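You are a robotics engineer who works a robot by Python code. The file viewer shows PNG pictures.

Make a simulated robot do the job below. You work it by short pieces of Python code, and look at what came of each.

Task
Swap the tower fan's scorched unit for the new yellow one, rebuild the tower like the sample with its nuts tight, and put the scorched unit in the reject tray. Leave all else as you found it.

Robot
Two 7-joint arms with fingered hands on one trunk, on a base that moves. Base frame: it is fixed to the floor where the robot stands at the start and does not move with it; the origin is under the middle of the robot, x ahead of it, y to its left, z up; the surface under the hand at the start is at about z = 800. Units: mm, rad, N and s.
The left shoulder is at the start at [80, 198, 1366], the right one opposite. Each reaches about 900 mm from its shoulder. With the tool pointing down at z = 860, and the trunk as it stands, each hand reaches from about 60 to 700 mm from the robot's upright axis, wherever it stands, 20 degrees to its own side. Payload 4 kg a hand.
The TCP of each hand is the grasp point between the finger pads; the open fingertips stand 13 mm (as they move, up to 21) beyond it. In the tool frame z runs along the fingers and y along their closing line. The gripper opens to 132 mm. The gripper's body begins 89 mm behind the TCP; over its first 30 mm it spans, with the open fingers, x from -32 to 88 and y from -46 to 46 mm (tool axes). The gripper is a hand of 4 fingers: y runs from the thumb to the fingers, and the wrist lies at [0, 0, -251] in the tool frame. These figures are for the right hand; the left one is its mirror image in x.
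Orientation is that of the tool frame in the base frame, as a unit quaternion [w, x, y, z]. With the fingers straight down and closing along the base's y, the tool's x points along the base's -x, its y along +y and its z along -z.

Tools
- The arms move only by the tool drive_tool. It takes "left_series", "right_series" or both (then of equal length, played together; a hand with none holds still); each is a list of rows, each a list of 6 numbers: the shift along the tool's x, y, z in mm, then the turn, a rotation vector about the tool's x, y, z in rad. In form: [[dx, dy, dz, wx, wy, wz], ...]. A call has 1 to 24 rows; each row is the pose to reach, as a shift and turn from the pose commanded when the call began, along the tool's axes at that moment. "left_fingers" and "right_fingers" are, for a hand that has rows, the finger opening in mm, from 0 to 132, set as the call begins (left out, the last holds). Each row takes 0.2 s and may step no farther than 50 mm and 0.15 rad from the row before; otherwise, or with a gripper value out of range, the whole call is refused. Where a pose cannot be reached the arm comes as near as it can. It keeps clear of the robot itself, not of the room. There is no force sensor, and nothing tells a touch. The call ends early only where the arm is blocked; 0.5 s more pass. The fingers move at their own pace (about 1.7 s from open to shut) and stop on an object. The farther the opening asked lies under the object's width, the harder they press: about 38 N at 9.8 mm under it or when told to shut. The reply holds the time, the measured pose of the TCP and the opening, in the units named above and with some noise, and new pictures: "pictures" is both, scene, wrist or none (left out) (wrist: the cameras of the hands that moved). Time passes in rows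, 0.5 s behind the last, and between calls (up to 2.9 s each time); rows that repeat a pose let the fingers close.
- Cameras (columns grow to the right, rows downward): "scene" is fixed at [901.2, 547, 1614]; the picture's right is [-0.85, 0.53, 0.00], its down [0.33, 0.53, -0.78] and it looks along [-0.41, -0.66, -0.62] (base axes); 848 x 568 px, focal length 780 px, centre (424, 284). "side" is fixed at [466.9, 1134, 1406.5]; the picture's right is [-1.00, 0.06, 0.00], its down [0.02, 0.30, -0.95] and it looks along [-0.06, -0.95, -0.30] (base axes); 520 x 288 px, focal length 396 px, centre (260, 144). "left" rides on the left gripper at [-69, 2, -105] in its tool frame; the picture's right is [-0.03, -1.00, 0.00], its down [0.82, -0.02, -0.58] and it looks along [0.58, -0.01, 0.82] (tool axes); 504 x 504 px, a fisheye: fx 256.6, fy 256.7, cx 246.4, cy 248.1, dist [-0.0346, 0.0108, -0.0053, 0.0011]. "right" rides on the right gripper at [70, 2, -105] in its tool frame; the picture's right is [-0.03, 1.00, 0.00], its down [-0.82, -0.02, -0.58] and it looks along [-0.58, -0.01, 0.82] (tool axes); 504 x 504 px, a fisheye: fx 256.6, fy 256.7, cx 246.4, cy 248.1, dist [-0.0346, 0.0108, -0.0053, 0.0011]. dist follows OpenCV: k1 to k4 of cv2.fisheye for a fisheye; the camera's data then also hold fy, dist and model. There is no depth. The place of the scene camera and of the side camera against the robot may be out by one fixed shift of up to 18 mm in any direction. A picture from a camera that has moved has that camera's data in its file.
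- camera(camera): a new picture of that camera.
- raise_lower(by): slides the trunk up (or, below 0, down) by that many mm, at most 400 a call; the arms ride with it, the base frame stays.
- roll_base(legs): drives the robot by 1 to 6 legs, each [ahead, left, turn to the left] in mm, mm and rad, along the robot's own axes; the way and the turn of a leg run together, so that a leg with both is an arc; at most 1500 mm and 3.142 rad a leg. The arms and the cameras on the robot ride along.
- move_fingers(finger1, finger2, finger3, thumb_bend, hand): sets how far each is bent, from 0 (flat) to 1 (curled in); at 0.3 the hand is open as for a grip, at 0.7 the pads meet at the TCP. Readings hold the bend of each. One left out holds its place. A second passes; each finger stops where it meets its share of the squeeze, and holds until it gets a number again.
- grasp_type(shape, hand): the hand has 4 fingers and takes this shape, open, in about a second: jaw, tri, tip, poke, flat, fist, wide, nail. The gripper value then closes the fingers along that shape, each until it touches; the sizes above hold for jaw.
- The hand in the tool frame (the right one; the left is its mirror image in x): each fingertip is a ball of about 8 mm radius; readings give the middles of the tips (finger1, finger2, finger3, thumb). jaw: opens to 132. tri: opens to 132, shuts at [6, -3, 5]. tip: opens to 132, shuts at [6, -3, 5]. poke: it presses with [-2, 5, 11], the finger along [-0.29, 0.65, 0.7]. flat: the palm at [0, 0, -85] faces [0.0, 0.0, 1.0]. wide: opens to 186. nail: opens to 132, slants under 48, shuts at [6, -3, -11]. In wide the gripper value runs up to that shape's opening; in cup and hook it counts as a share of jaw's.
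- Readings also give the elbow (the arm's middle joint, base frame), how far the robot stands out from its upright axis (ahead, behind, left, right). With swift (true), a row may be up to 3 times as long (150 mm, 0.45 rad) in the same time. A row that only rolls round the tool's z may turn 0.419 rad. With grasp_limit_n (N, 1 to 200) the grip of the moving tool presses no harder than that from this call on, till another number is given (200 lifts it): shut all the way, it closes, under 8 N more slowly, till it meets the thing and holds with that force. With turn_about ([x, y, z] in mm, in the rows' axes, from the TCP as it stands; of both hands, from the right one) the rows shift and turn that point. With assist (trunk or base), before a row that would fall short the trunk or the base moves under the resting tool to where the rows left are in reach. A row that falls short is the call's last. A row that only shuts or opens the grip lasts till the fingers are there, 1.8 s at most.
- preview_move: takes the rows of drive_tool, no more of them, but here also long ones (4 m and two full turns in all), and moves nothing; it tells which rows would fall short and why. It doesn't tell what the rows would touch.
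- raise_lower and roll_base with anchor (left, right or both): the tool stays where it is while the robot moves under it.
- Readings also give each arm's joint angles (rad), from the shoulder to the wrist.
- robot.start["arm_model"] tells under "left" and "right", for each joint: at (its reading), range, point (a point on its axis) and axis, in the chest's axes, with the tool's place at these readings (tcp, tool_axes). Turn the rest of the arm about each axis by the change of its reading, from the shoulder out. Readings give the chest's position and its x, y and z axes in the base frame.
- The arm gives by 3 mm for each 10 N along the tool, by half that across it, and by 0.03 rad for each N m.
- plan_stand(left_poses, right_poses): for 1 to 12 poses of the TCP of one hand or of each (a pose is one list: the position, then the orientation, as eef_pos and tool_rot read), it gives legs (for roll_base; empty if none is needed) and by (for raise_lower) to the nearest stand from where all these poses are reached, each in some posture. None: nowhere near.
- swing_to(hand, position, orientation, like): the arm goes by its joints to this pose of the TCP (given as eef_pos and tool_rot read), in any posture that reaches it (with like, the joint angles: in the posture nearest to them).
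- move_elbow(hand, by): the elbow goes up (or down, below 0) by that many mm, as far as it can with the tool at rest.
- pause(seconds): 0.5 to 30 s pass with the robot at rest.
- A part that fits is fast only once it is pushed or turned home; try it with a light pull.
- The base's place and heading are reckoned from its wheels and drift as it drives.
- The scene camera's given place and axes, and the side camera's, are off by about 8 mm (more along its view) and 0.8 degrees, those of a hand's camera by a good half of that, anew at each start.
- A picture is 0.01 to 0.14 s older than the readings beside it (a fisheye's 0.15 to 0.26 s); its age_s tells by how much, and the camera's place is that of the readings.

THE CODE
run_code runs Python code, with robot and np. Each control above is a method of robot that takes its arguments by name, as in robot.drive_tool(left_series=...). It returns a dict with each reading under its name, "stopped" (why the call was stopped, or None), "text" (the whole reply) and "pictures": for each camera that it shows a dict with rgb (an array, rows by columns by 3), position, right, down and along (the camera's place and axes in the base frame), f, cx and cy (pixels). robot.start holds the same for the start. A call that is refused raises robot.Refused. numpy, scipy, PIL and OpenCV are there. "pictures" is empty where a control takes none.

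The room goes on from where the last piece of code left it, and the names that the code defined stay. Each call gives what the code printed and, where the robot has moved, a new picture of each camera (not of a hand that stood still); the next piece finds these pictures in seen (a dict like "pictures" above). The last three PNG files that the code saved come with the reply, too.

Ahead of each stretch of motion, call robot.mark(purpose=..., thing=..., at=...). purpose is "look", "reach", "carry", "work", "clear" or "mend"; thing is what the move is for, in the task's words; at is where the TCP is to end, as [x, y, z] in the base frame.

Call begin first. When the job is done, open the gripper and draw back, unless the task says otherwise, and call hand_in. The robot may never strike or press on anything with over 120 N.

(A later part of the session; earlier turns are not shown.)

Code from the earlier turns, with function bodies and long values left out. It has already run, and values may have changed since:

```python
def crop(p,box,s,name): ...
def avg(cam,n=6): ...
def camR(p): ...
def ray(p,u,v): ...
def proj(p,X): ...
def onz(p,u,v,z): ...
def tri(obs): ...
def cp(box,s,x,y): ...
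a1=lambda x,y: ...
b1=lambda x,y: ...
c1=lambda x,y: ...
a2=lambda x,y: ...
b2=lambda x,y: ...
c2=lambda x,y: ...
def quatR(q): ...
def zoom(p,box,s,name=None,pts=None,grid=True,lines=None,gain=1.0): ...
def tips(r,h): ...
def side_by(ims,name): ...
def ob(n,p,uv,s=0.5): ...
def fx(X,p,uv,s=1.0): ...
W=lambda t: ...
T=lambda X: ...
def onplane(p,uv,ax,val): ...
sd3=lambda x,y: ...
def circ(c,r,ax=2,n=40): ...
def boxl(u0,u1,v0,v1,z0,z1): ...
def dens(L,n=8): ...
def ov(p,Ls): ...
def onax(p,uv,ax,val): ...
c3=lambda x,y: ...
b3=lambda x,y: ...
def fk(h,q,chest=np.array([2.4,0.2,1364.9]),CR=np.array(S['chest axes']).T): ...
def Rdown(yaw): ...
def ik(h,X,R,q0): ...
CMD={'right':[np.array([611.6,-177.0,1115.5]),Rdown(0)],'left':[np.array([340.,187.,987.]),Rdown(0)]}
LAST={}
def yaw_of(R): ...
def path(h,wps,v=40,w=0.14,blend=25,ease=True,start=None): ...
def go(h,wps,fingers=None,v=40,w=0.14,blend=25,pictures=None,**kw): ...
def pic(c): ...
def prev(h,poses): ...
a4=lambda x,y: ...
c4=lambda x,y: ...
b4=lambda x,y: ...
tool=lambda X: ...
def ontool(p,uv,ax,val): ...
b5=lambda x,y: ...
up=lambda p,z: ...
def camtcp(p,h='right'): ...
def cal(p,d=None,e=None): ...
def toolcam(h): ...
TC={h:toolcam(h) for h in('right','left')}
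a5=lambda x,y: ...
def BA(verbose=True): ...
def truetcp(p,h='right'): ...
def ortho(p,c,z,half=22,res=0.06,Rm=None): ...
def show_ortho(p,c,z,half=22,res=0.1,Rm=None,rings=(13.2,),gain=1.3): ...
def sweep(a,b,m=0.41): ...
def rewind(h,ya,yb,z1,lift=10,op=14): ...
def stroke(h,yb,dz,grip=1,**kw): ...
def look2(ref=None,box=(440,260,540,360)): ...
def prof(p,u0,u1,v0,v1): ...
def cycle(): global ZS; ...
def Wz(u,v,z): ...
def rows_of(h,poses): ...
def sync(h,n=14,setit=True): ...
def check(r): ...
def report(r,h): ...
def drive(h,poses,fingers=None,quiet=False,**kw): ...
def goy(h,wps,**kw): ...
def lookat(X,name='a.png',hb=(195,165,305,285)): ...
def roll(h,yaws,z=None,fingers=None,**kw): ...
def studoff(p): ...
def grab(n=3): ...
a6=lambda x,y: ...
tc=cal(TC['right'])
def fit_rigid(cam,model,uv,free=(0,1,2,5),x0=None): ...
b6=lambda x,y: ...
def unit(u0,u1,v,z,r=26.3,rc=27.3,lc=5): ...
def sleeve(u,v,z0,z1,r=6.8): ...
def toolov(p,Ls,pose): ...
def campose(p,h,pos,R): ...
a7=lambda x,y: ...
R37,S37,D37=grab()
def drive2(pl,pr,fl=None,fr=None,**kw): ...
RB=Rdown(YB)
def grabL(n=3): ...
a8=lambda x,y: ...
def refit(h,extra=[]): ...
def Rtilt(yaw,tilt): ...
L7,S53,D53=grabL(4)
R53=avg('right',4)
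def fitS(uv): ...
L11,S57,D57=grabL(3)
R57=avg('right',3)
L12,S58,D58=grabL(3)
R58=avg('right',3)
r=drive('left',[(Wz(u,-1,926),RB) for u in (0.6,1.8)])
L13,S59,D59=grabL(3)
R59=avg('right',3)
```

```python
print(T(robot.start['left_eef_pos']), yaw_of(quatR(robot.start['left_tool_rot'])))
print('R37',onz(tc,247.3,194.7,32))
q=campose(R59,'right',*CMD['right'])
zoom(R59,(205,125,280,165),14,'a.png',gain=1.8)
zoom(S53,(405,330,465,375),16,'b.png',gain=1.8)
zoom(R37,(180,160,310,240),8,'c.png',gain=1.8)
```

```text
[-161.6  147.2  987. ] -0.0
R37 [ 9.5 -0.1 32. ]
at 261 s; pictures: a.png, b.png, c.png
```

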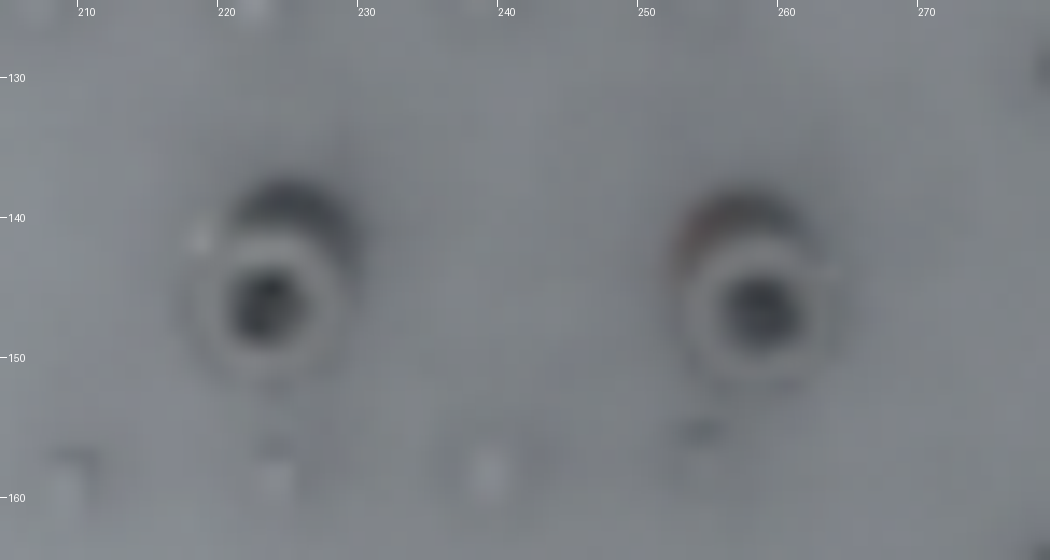

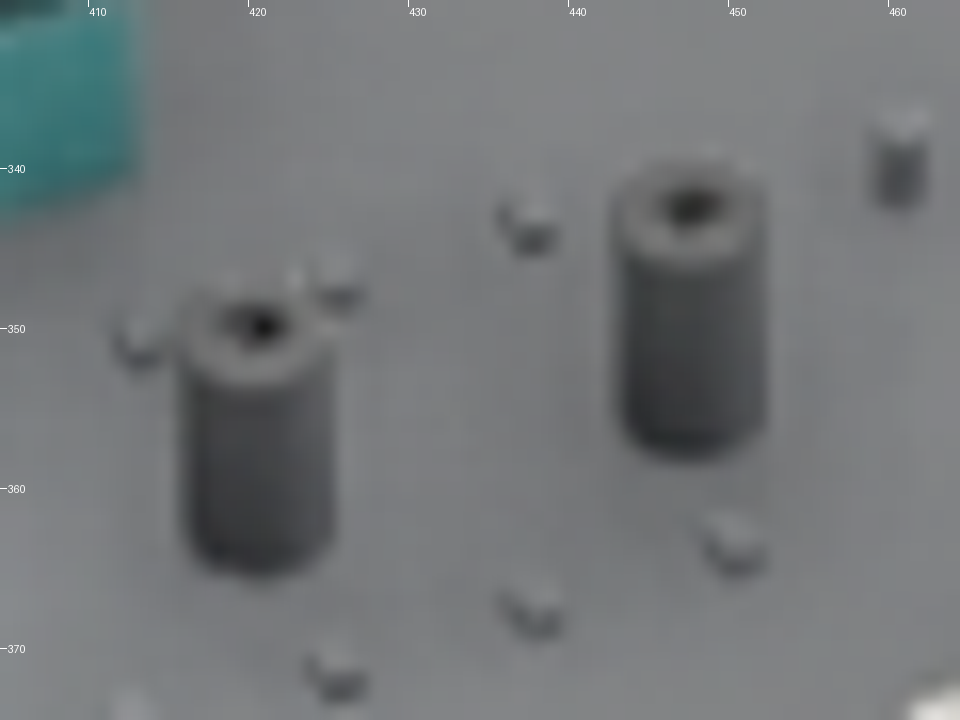

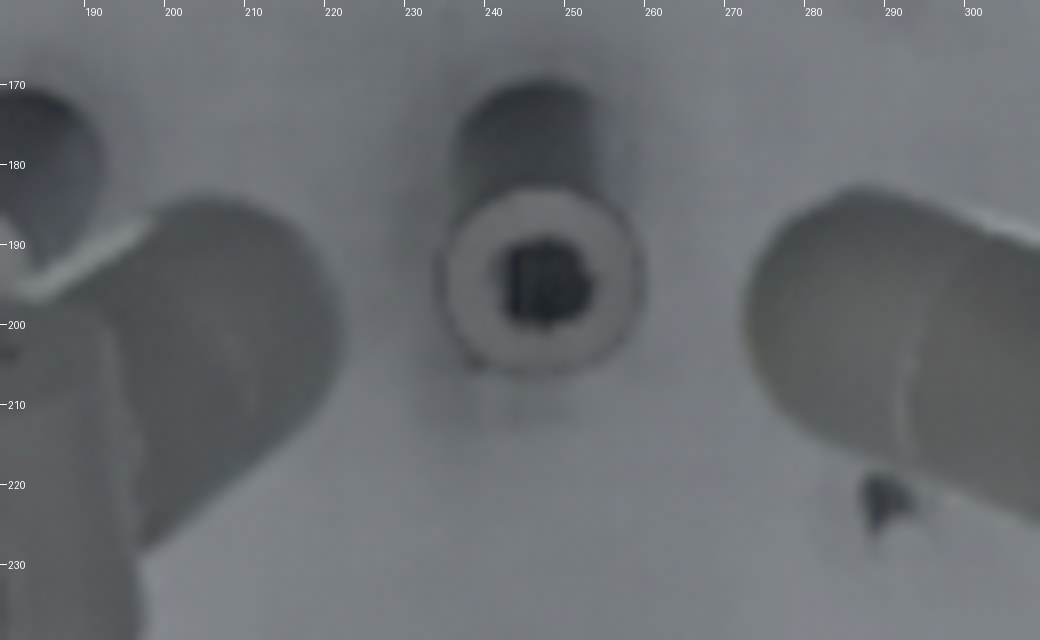

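```python
print(T(onz(q,223.5,146.4,830)),T(onz(q,258.9,146.9,830)), T(onz(cal(S53),420.4,350,830)),T(onz(cal(S53),447.6,342.5,830)))
PARK=Wz(-40,215,1062)
robot.mark(purpose='clear',thing='new yellow unit',at=PARK.tolist())
pl=[(Wz(1.8,-1,926),RB)]*2+path('left',[(Wz(1.5,0,1000),RB),(Wz(0,90,1045),RB),(PARK,RB)],v=36,blend=25)
pr=[(CMD['right'][0],RB)]*4+path('right',[(Wz(-17,-167,900),RB),(Wz(-17,-167,848),RB)],v=30)
print(len(pl),len(pr)); print([T(p[0]).round(0).tolist() for p in pl])
```

```text
[  27.9 -186.9  830. ] [ -15.4 -185.1  830. ] [  28.5 -186.6  830. ] [ -14.4 -185.2  830. ]
13 12
[[2.0, -1.0, 926.0], [2.0, -1.0, 926.0], [2.0, -1.0, 942.0], [2.0, -0.0, 973.0], [1.0, 8.0, 1000.0], [1.0, 34.0, 1017.0], [0.0, 62.0, 1031.0], [-2.0, 91.0, 1043.0], [-10.0, 121.0, 1049.0], [-20.0, 151.0, 1053.0], [-29.0, 182.0, 1058.0], [-37.0, 205.0, 1061.0], [-40.0, 215.0, 1062.0]]
at 261 s; pictures: none, as the robot has not moved
```

```python
r=drive('left',pl,fingers=80)
robot.mark(purpose='reach',thing='sleeve',at=Wz(-16,-166.3,824.5).tolist())
r=go('right',[(Wz(-16,-166.3,900),RB),(Wz(-16,-166.3,846),RB)],fingers=22,v=40,grasp_limit_n=14)
R60,S60,D60=grab(4); L14=avg('left',3); L14['cam']='left'
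zoom(R60,(180,150,310,260),8,'a.png',gain=1.8)
side_by([zoom(S60,(440,320,560,460),7,gain=1.3),zoom(L14,(190,230,310,370),7,gain=1.3)],'b.png')
print(r['right_fingertips'])
```

```text
left t=264.6 T [ -39.1  215.9 1061.5] cmdT [ -40.  215. 1062.] rot err [-3.  0. -0.] yaw 1.41 w 77.9 q [0.1, -0.42, 1.48, 0.91, 2.09, 2.59, -1.31] stopped: None
   chest z 1432.9
right t=266.4 T [ -17.5 -166.1  846.3] cmdT [ -16.  -166.3  846. ] rot err [-1.  4.  1.] yaw 1.42 w 22.0 q [-0.15, -0.34, 0.8, 1.09, 2.54, 1.88, -0.3] stopped: None
   chest z 1433.0
[[18.1, 17.3, 4.7], [-17.5, 17.8, 5.3], [-18.5, -18.3, 5.0], [18.8, -18.2, 4.9]]
at 266 s; pictures: scene, right, left, side, a.png, b.png
```

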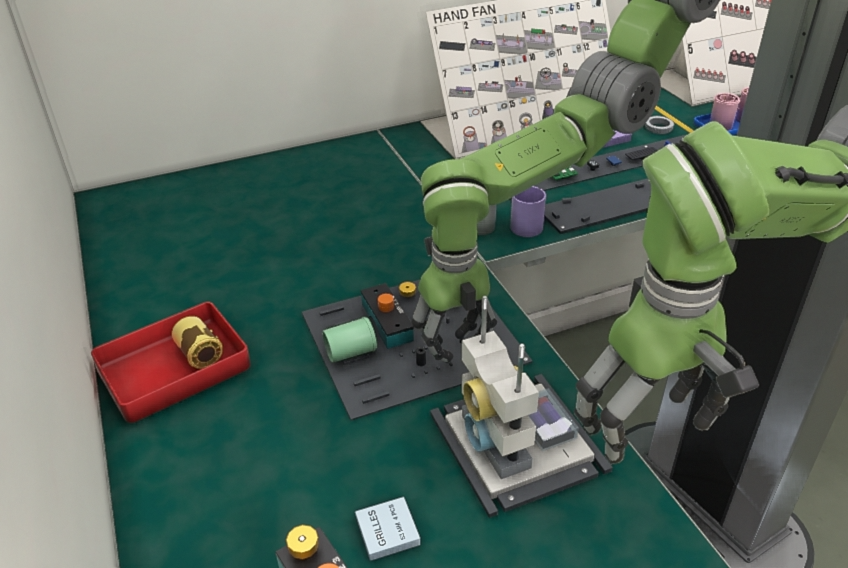

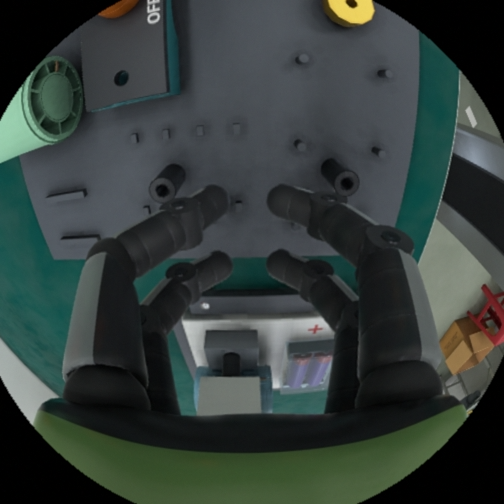

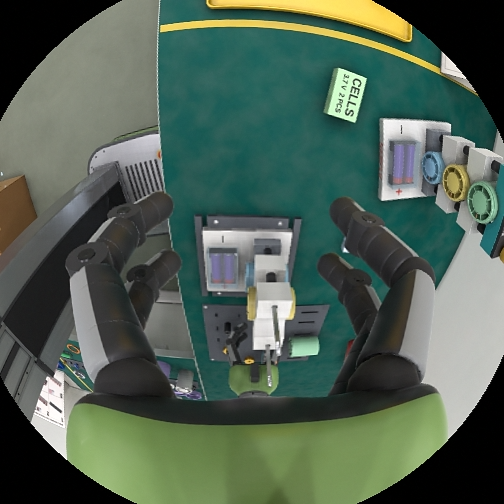

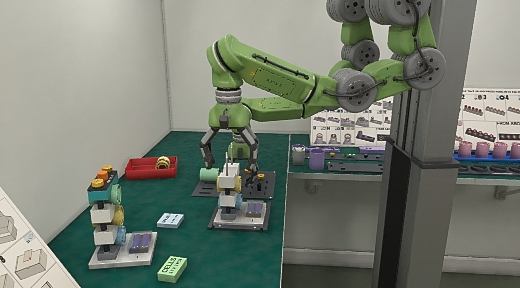

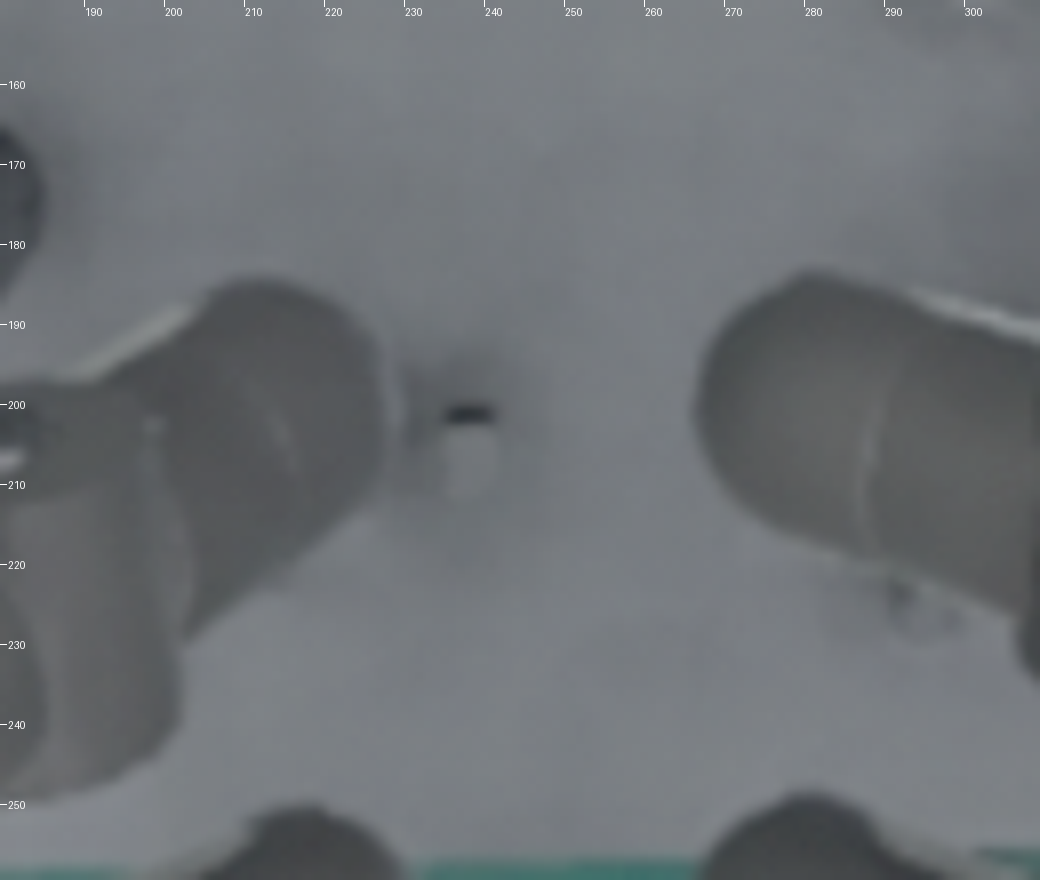

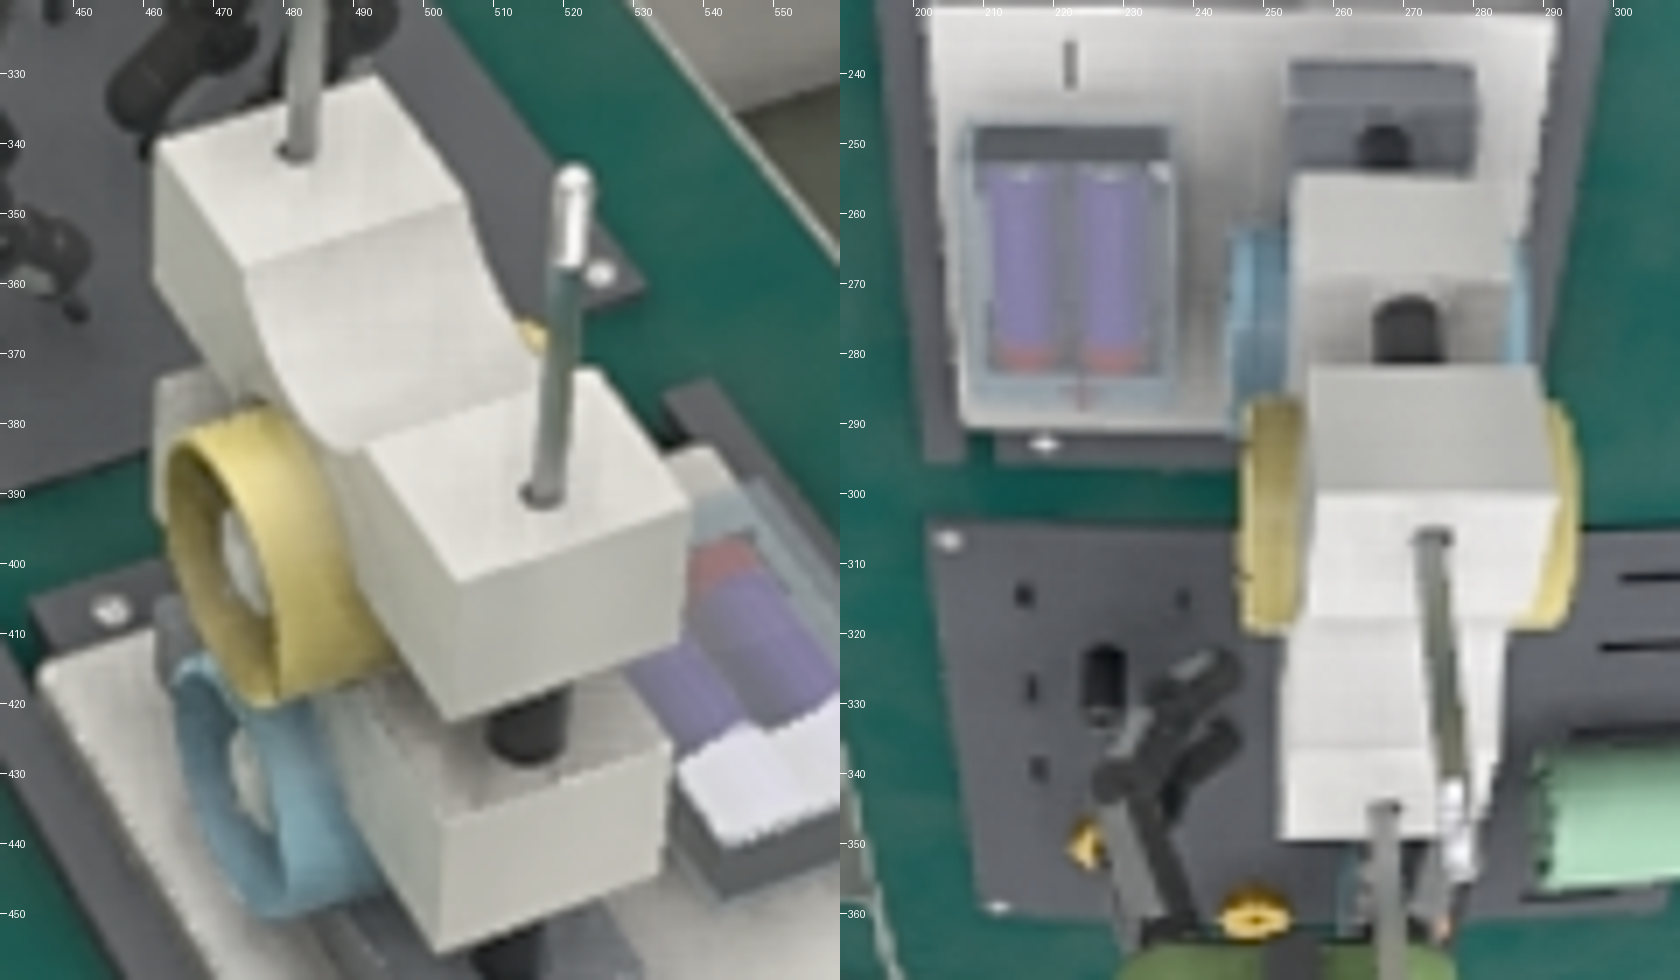

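```python
zoom(R60,(120,120,420,260),4.5,'a.png',gain=1.8)
side_by([zoom(S53,(320,265,540,400),4,gain=1.5),zoom(S60,(320,265,540,400),4,gain=1.5)],'b.png')
zoom(R60,(310,145,380,210),14,'c.png',gain=1.8)
```

```text
at 266 s; pictures: a.png, b.png, c.png
```

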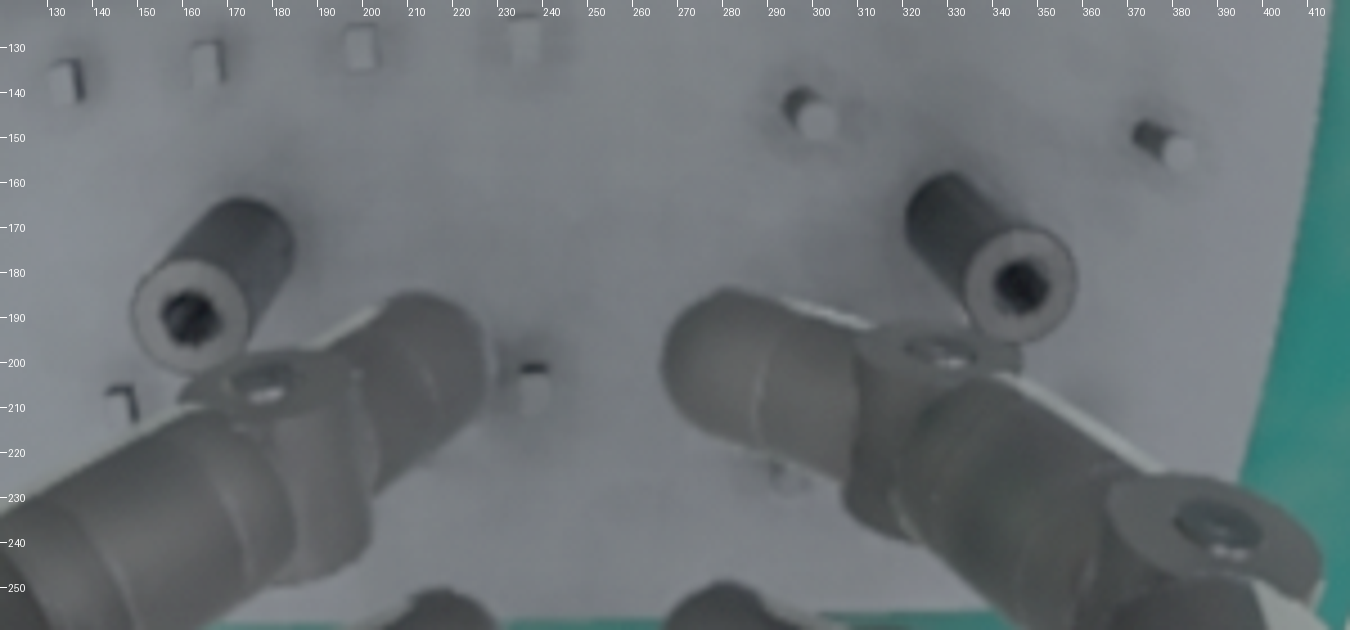

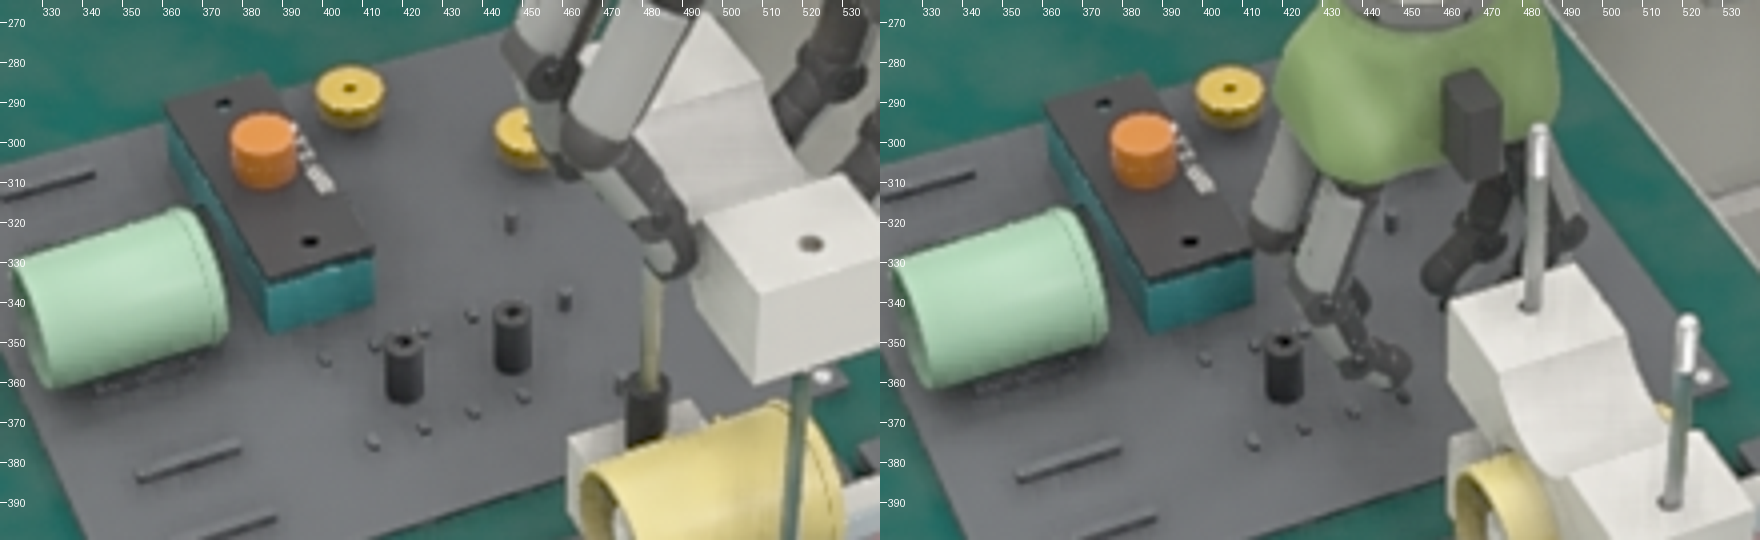

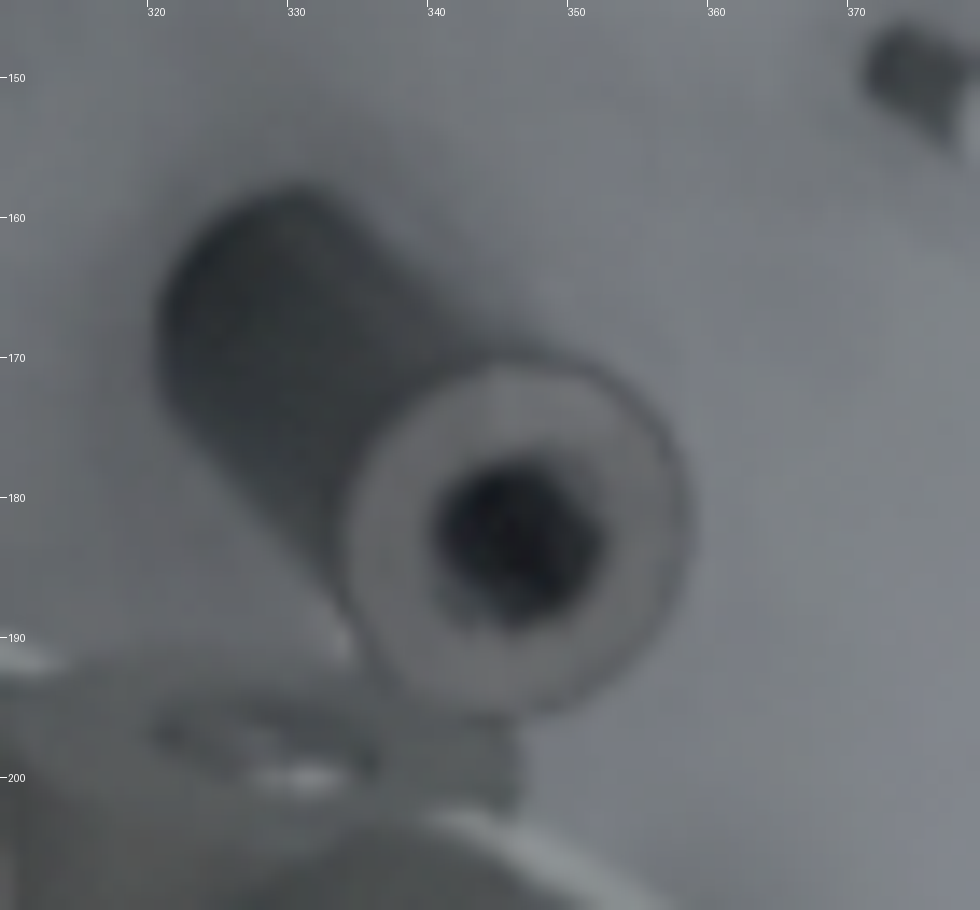

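```python
s2=onz(tc,346.3,183.0,16); s1=onz(tc,161.7,190.0,16); print(s1,s2)
q=campose(R60,'right',*CMD['right'])
print('cmd-based',T(onz(q,346.3,183.0,830)),T(onz(q,161.7,190,830)))
for nm,(b,t) in {'p1':((297.5,143),(301,146.3)),'p2':((374.5,149.7),(381.3,153.2)),'p3':((292,222.5),(295,226.5))}.items():
    B=onz(q,*b,803); print(nm,T(B),[ (z,T(onz(q,*t,z)).round(1).tolist()) for z in (809,811,813)])
print(robot.preview_move(right_series=rows_of('right',[(Wz(-68,-168,825),RB)]))['text'])
```

```text
[ 21.  -44.3  16. ] [23.5 51.4 16. ]
cmd-based [ -67.4 -189.8  830. ] [  28.3 -187.3  830. ]
p1 [ -45.4 -204.3  803. ] [(809, [-46.3, -203.6, 809.0]), (811, [-45.9, -204.0, 811.0]), (813, [-45.4, -204.4, 813.0])]
p2 [ -96.1 -204.3  803. ] [(809, [-98.0, -203.8, 809.0]), (811, [-96.9, -204.2, 811.0]), (813, [-95.7, -204.6, 813.0])]
p3 [ -45.1 -151.2  803. ] [(809, [-46.0, -151.6, 809.0]), (811, [-45.6, -152.7, 811.0]), (813, [-45.2, -153.9, 813.0])]
every row is in reach
right fingertips at the last pose, as now bent (base frame): [[361.0, -154.0, 820.0], [368.0, -118.0, 820.0], [404.0, -124.0, 820.0], [398.0, -160.0, 820.0]]
at 266 s; pictures: scene, side
```

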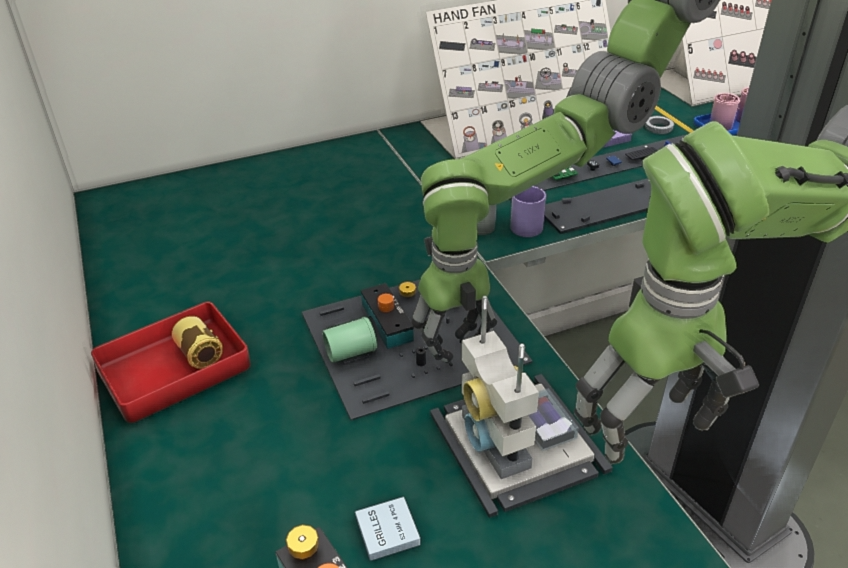

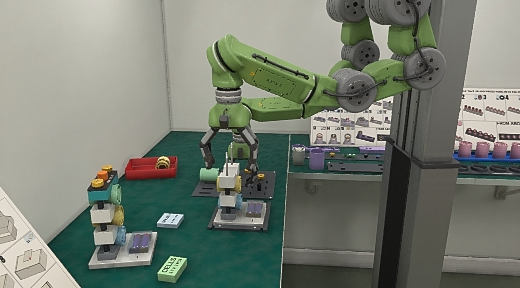

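```python
GS3=Wz(-67.4,-170.6,828)
robot.mark(purpose='reach',thing='sleeve',at=GS3.tolist())
ps=[(Wz(u,v,z),RB) for u,v,z in [(-20,-166.6,851),(-38,-168,854),(-58,-170,853),(-66.5,-170.6,849),(-67.4,-170.6,841),(-67.4,-170.6,832),(-67.4,-170.6,828)]]
r=drive('right',ps)
R61,S61,D61=grab(4)
zoom(R61,(190,160,310,270),8,'a.png',gain=1.8)
print(r['right_fingertips'])
```

```text
right t=268.3 T [ -66.2 -168.7  839.3] cmdT [ -67.4 -170.6  828. ] rot err [-10.   2.  -3.] yaw 1.41 w 22.0 q [-0.19, -0.48, 0.81, 1.21, 2.54, 1.86, -0.24] stopped: None
   chest z 1432.4
[[18.8, 10.8, -0.5], [-17.6, 19.0, 5.0], [-18.4, -19.1, 5.1], [18.6, -19.4, 5.5]]
at 268 s; pictures: scene, right, side, a.png
```

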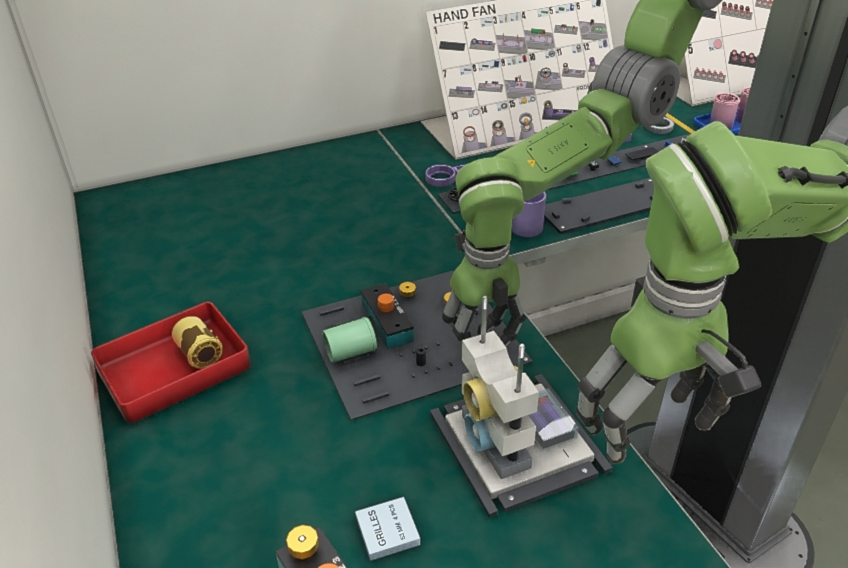

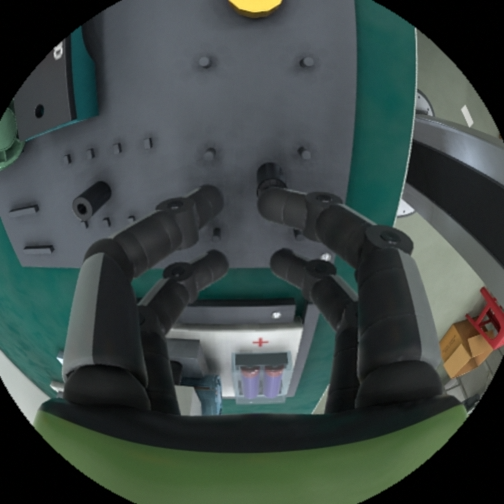

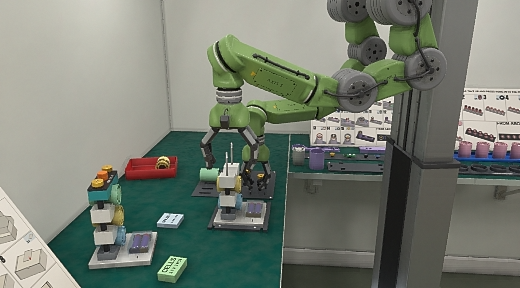

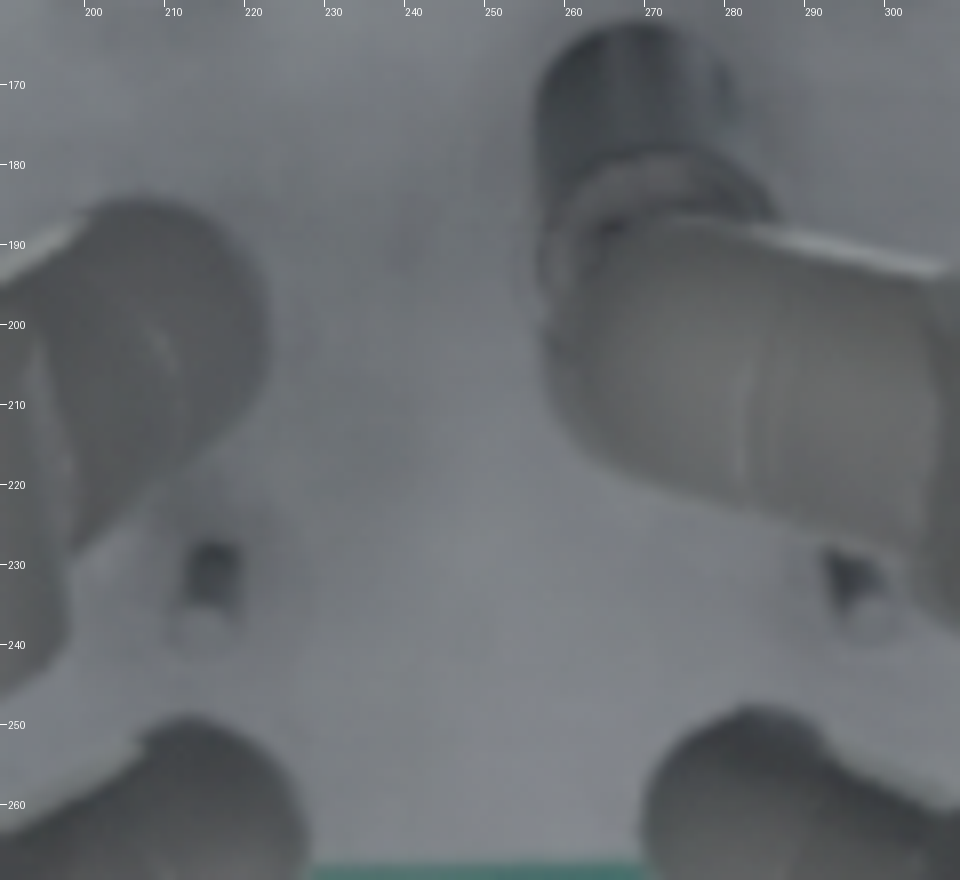

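```python
robot.mark(purpose='mend',thing='sleeve',at=Wz(-67.4,-170.6,852).tolist())
r=drive('right',[(Wz(-67.2,-170.2,z),RB) for z in (836,844,852)])
fr=[]
for i in range(5):
    p=robot.camera(camera='right')['pictures']['right']; p['cam']='right'; fr.append(p)
side_by([zoom(p,(235,140,310,225),4.4,gain=1.8) for p in fr],'a.png')
R62,S62,D62=grab(4)
zoom(R62,(190,130,330,250),8,'b.png',gain=1.8)
print(r['right_fingertips'])
```

```text
right t=269.5 T [ -67.7 -170.2  850.7] cmdT [ -67.2 -170.2  852. ] rot err [0. 3. 1.] yaw 1.42 w 22.6 q [-0.19, -0.52, 0.84, 1.25, 2.52, 1.91, -0.27] stopped: None
   chest z 1432.8
[[18.5, 32.7, 8.8], [-17.6, 19.0, 5.0], [-18.4, -19.1, 5.1], [18.6, -19.4, 5.5]]
at 270 s; pictures: scene, right, side, a.png, b.png
```

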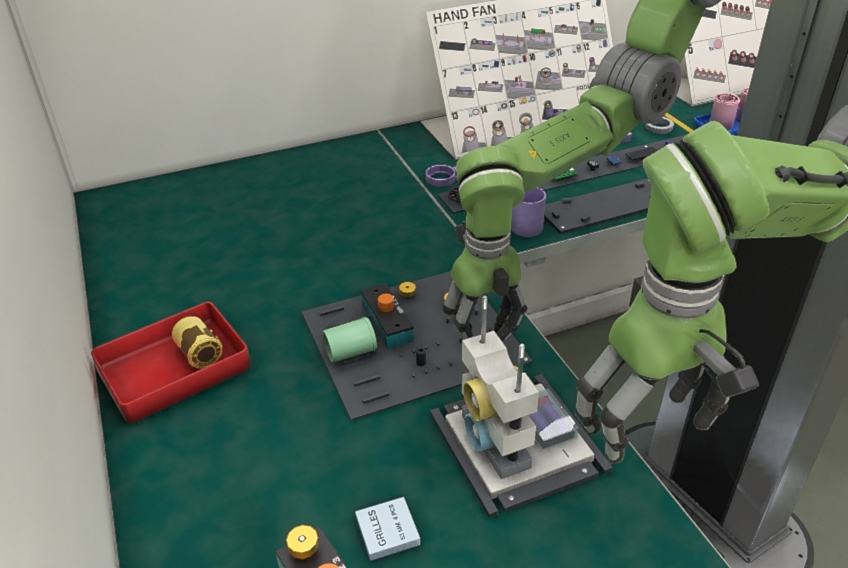

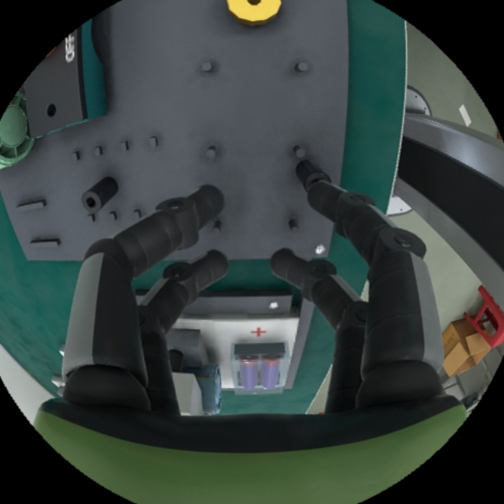

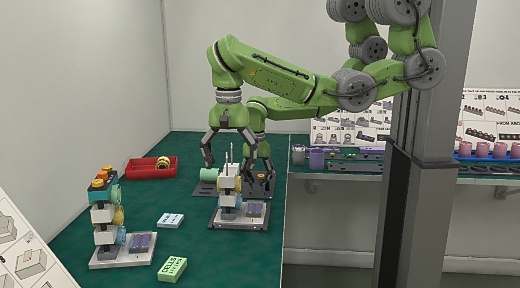

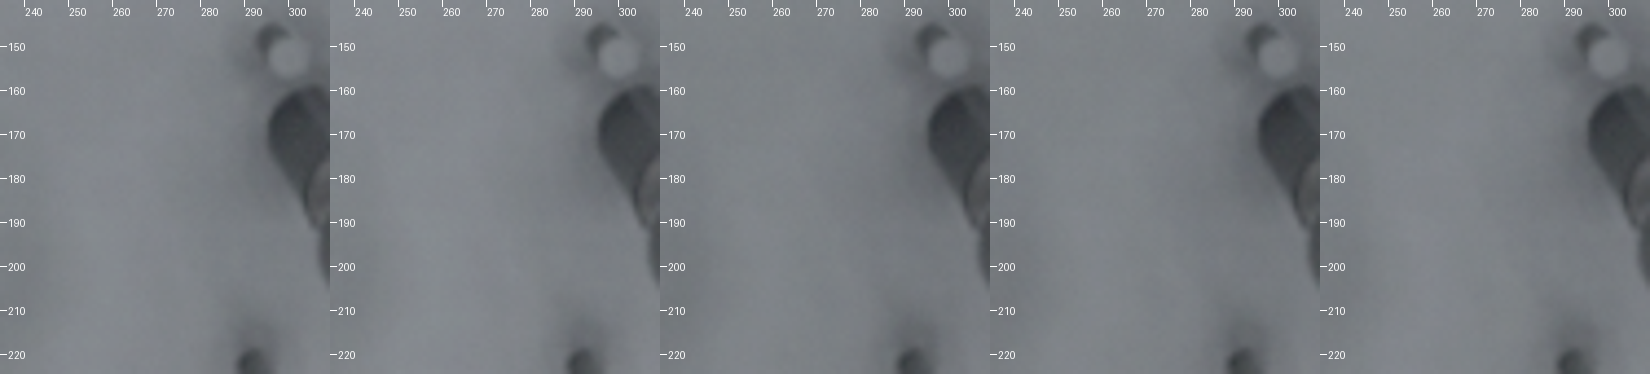

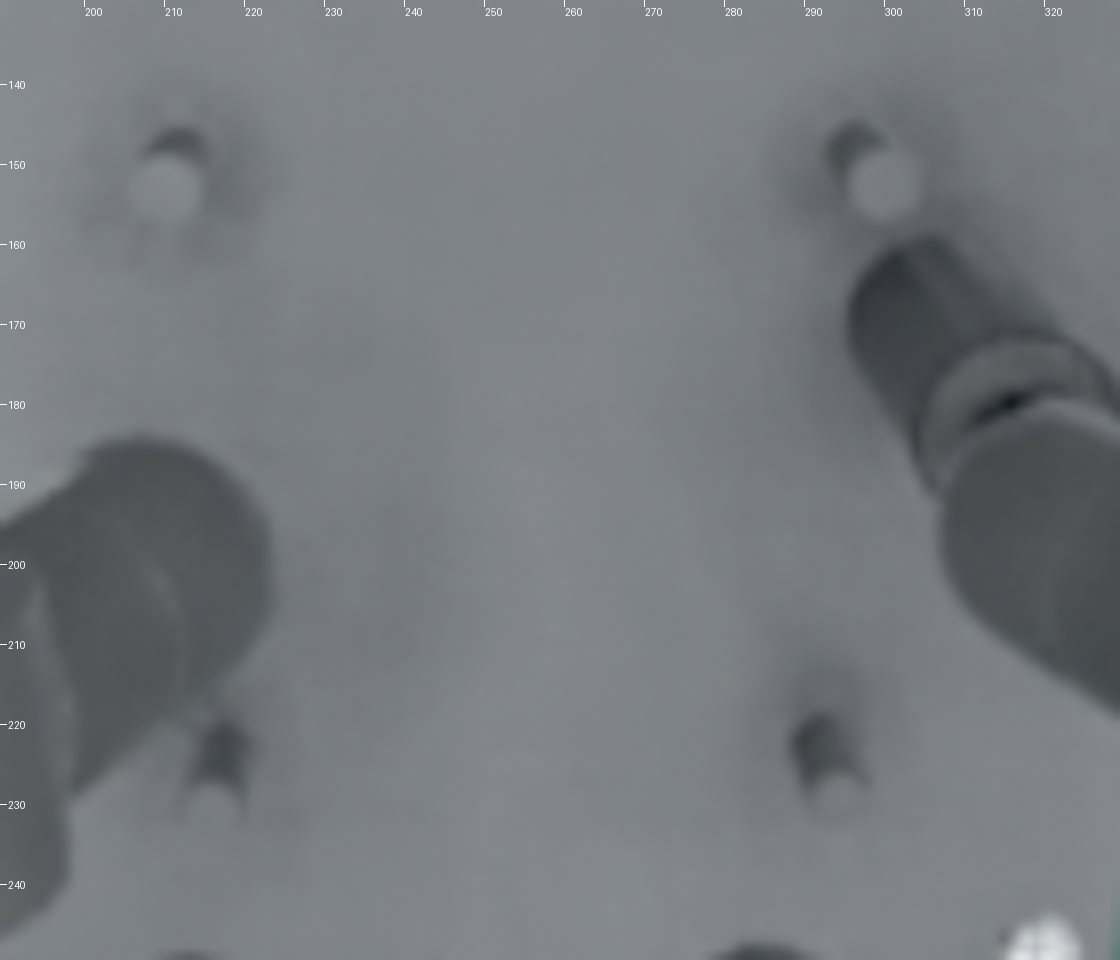

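```python
print(LAST['r']['text'])
L15=avg('left',3); L15['cam']='left'
side_by([zoom(R62,(280,140,400,260),7,gain=2.0),zoom(L15,(195,300,255,360),14,gain=1.6)],'a.png')
side_by([zoom(S62,(470,285,550,365),10,gain=1.6),zoom(D62,(240,155,285,200),16,gain=1.6)],'b.png')
```

```text
clock: 269.5
left_eef_pos: [470.5, 236.5, 1062.6]
left_tool_rot: [-0.001, -0.649, 0.76, -0.001]
left_grip_width: 77.9
left_shape: jaw
left_bend: [0.46, 0.46, 0.46, 0.47]
left_fingertips: [[-17.7, 47.4, 5.2], [17.2, 48.1, 4.8], [18.5, -48.3, 5.3], [-18.2, -48.5, 5.7]]
left_joint angles: [0.099, -0.421, 1.482, 0.908, 2.091, 2.587, -1.309]
left_elbow: [175.2, 208.6, 1229.6]
right_eef_pos: [382.8, -140.9, 850.7]
right_tool_rot: [-0.001, -0.65, 0.76, 0.001]
right_grip_width: 22.6
right_shape: jaw
right_bend: [0.54, 0.64, 0.64, 0.63]
right_fingertips: [[18.5, 32.7, 8.8], [-17.6, 19.0, 5.0], [-18.4, -19.1, 5.1], [18.6, -19.4, 5.5]]
right_joint angles: [-0.187, -0.525, 0.845, 1.25, 2.524, 1.911, -0.274]
right_elbow: [83.8, -196.4, 1139.2]
right joints allow a turn about the tool's z of: [3.316, -2.793]
trunk travel left (down, up): [-840.0, 0.0]
robot x, y, heading: [-0.4, -0.5, -0.002]
stands out: [548.0, 275.0, 331.0, 277.0]
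chest position: [2.6, 1.1, 1432.8]
chest axes: [[1.0, -0.0001, -0.0011], [0.0001, 1.0, -0.0002], [0.0011, 0.0002, 1.0]]
at 270 s; pictures: a.png, b.png
```

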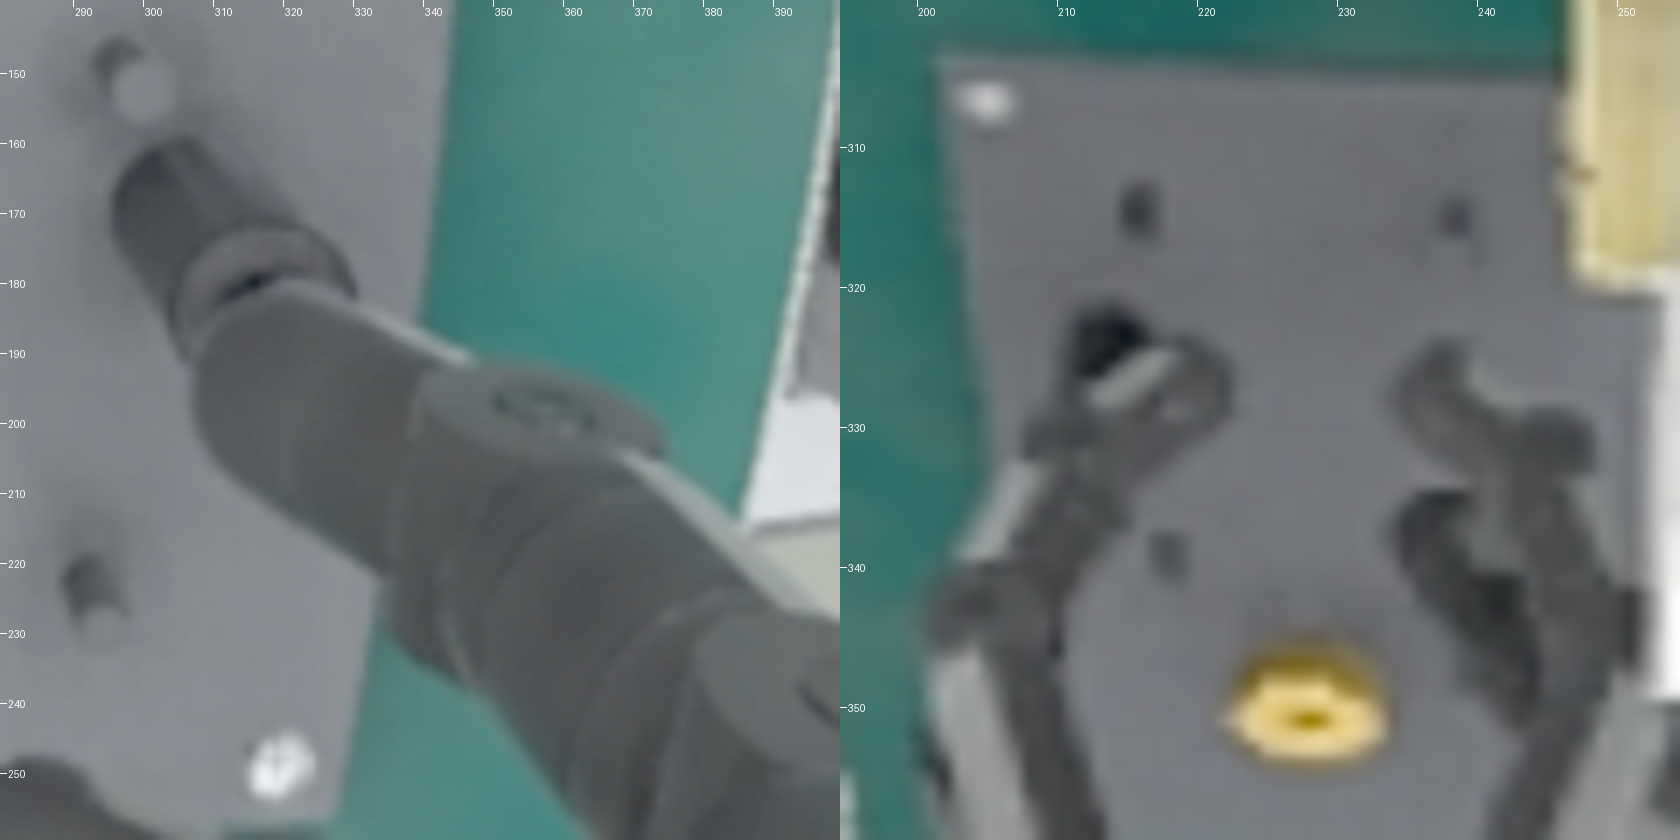

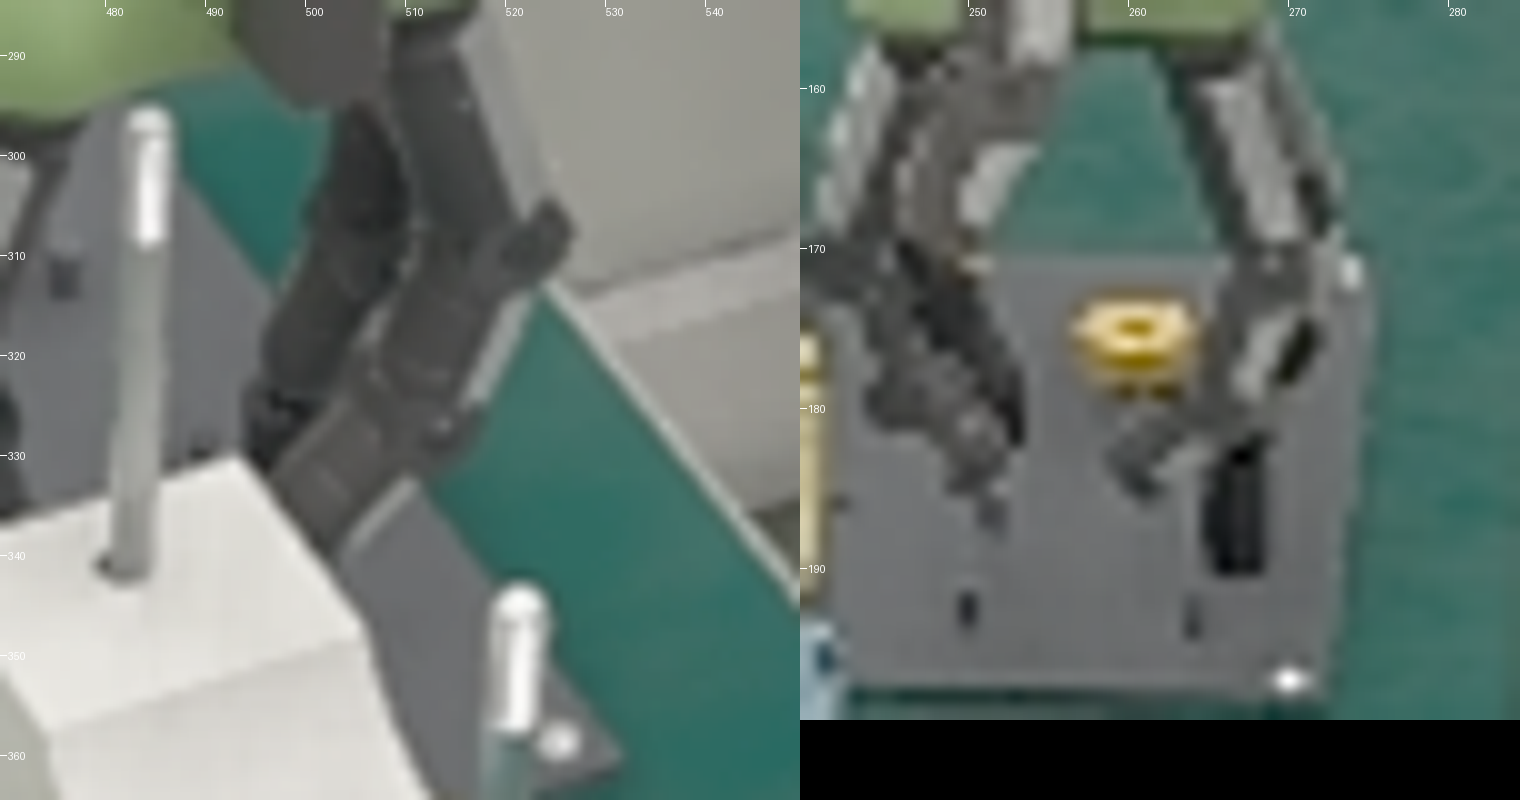

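```python
q=campose(R62,'right',Wz(-67.4,-170.2,851.5),RB)
print('foot',T(onz(q,304.3,168.3,803)))
for z in (828,830,832,834): print(z,'top',T(onz(q,317,184,z)),T(onz(cal(S62),497.3,325.4,z)),'| s1',T(onz(q,92.5,201,z)),T(onz(cal(S62),420.4,350,z)))
zoom(R62,(70,165,130,225),14,'a.png',gain=1.8)
print(TC['right']['position'],tc['position'])
```

```text
foot [-103.1 -190.9  803. ]
828 top [-104.9 -189.7  828. ] [ -99.7 -191.3  828. ] | s1 [  27.7 -185.8  828. ] [  27.8 -188.6  828. ]
830 top [-104.3 -190.4  830. ] [ -98.6 -189.4  830. ] | s1 [  26.2 -186.6  830. ] [  28.5 -186.6  830. ]
832 top [-103.7 -191.2  832. ] [ -97.5 -187.4  832. ] | s1 [  24.8 -187.4  832. ] [  29.3 -184.7  832. ]
834 top [-103.1 -191.9  834. ] [ -96.4 -185.4  834. ] | s1 [  23.3 -188.2  834. ] [  30.1 -182.7  834. ]
[  69.5    2.  -105. ] [  66.1   -0.3 -103.8]
at 270 s; pictures: a.png
```

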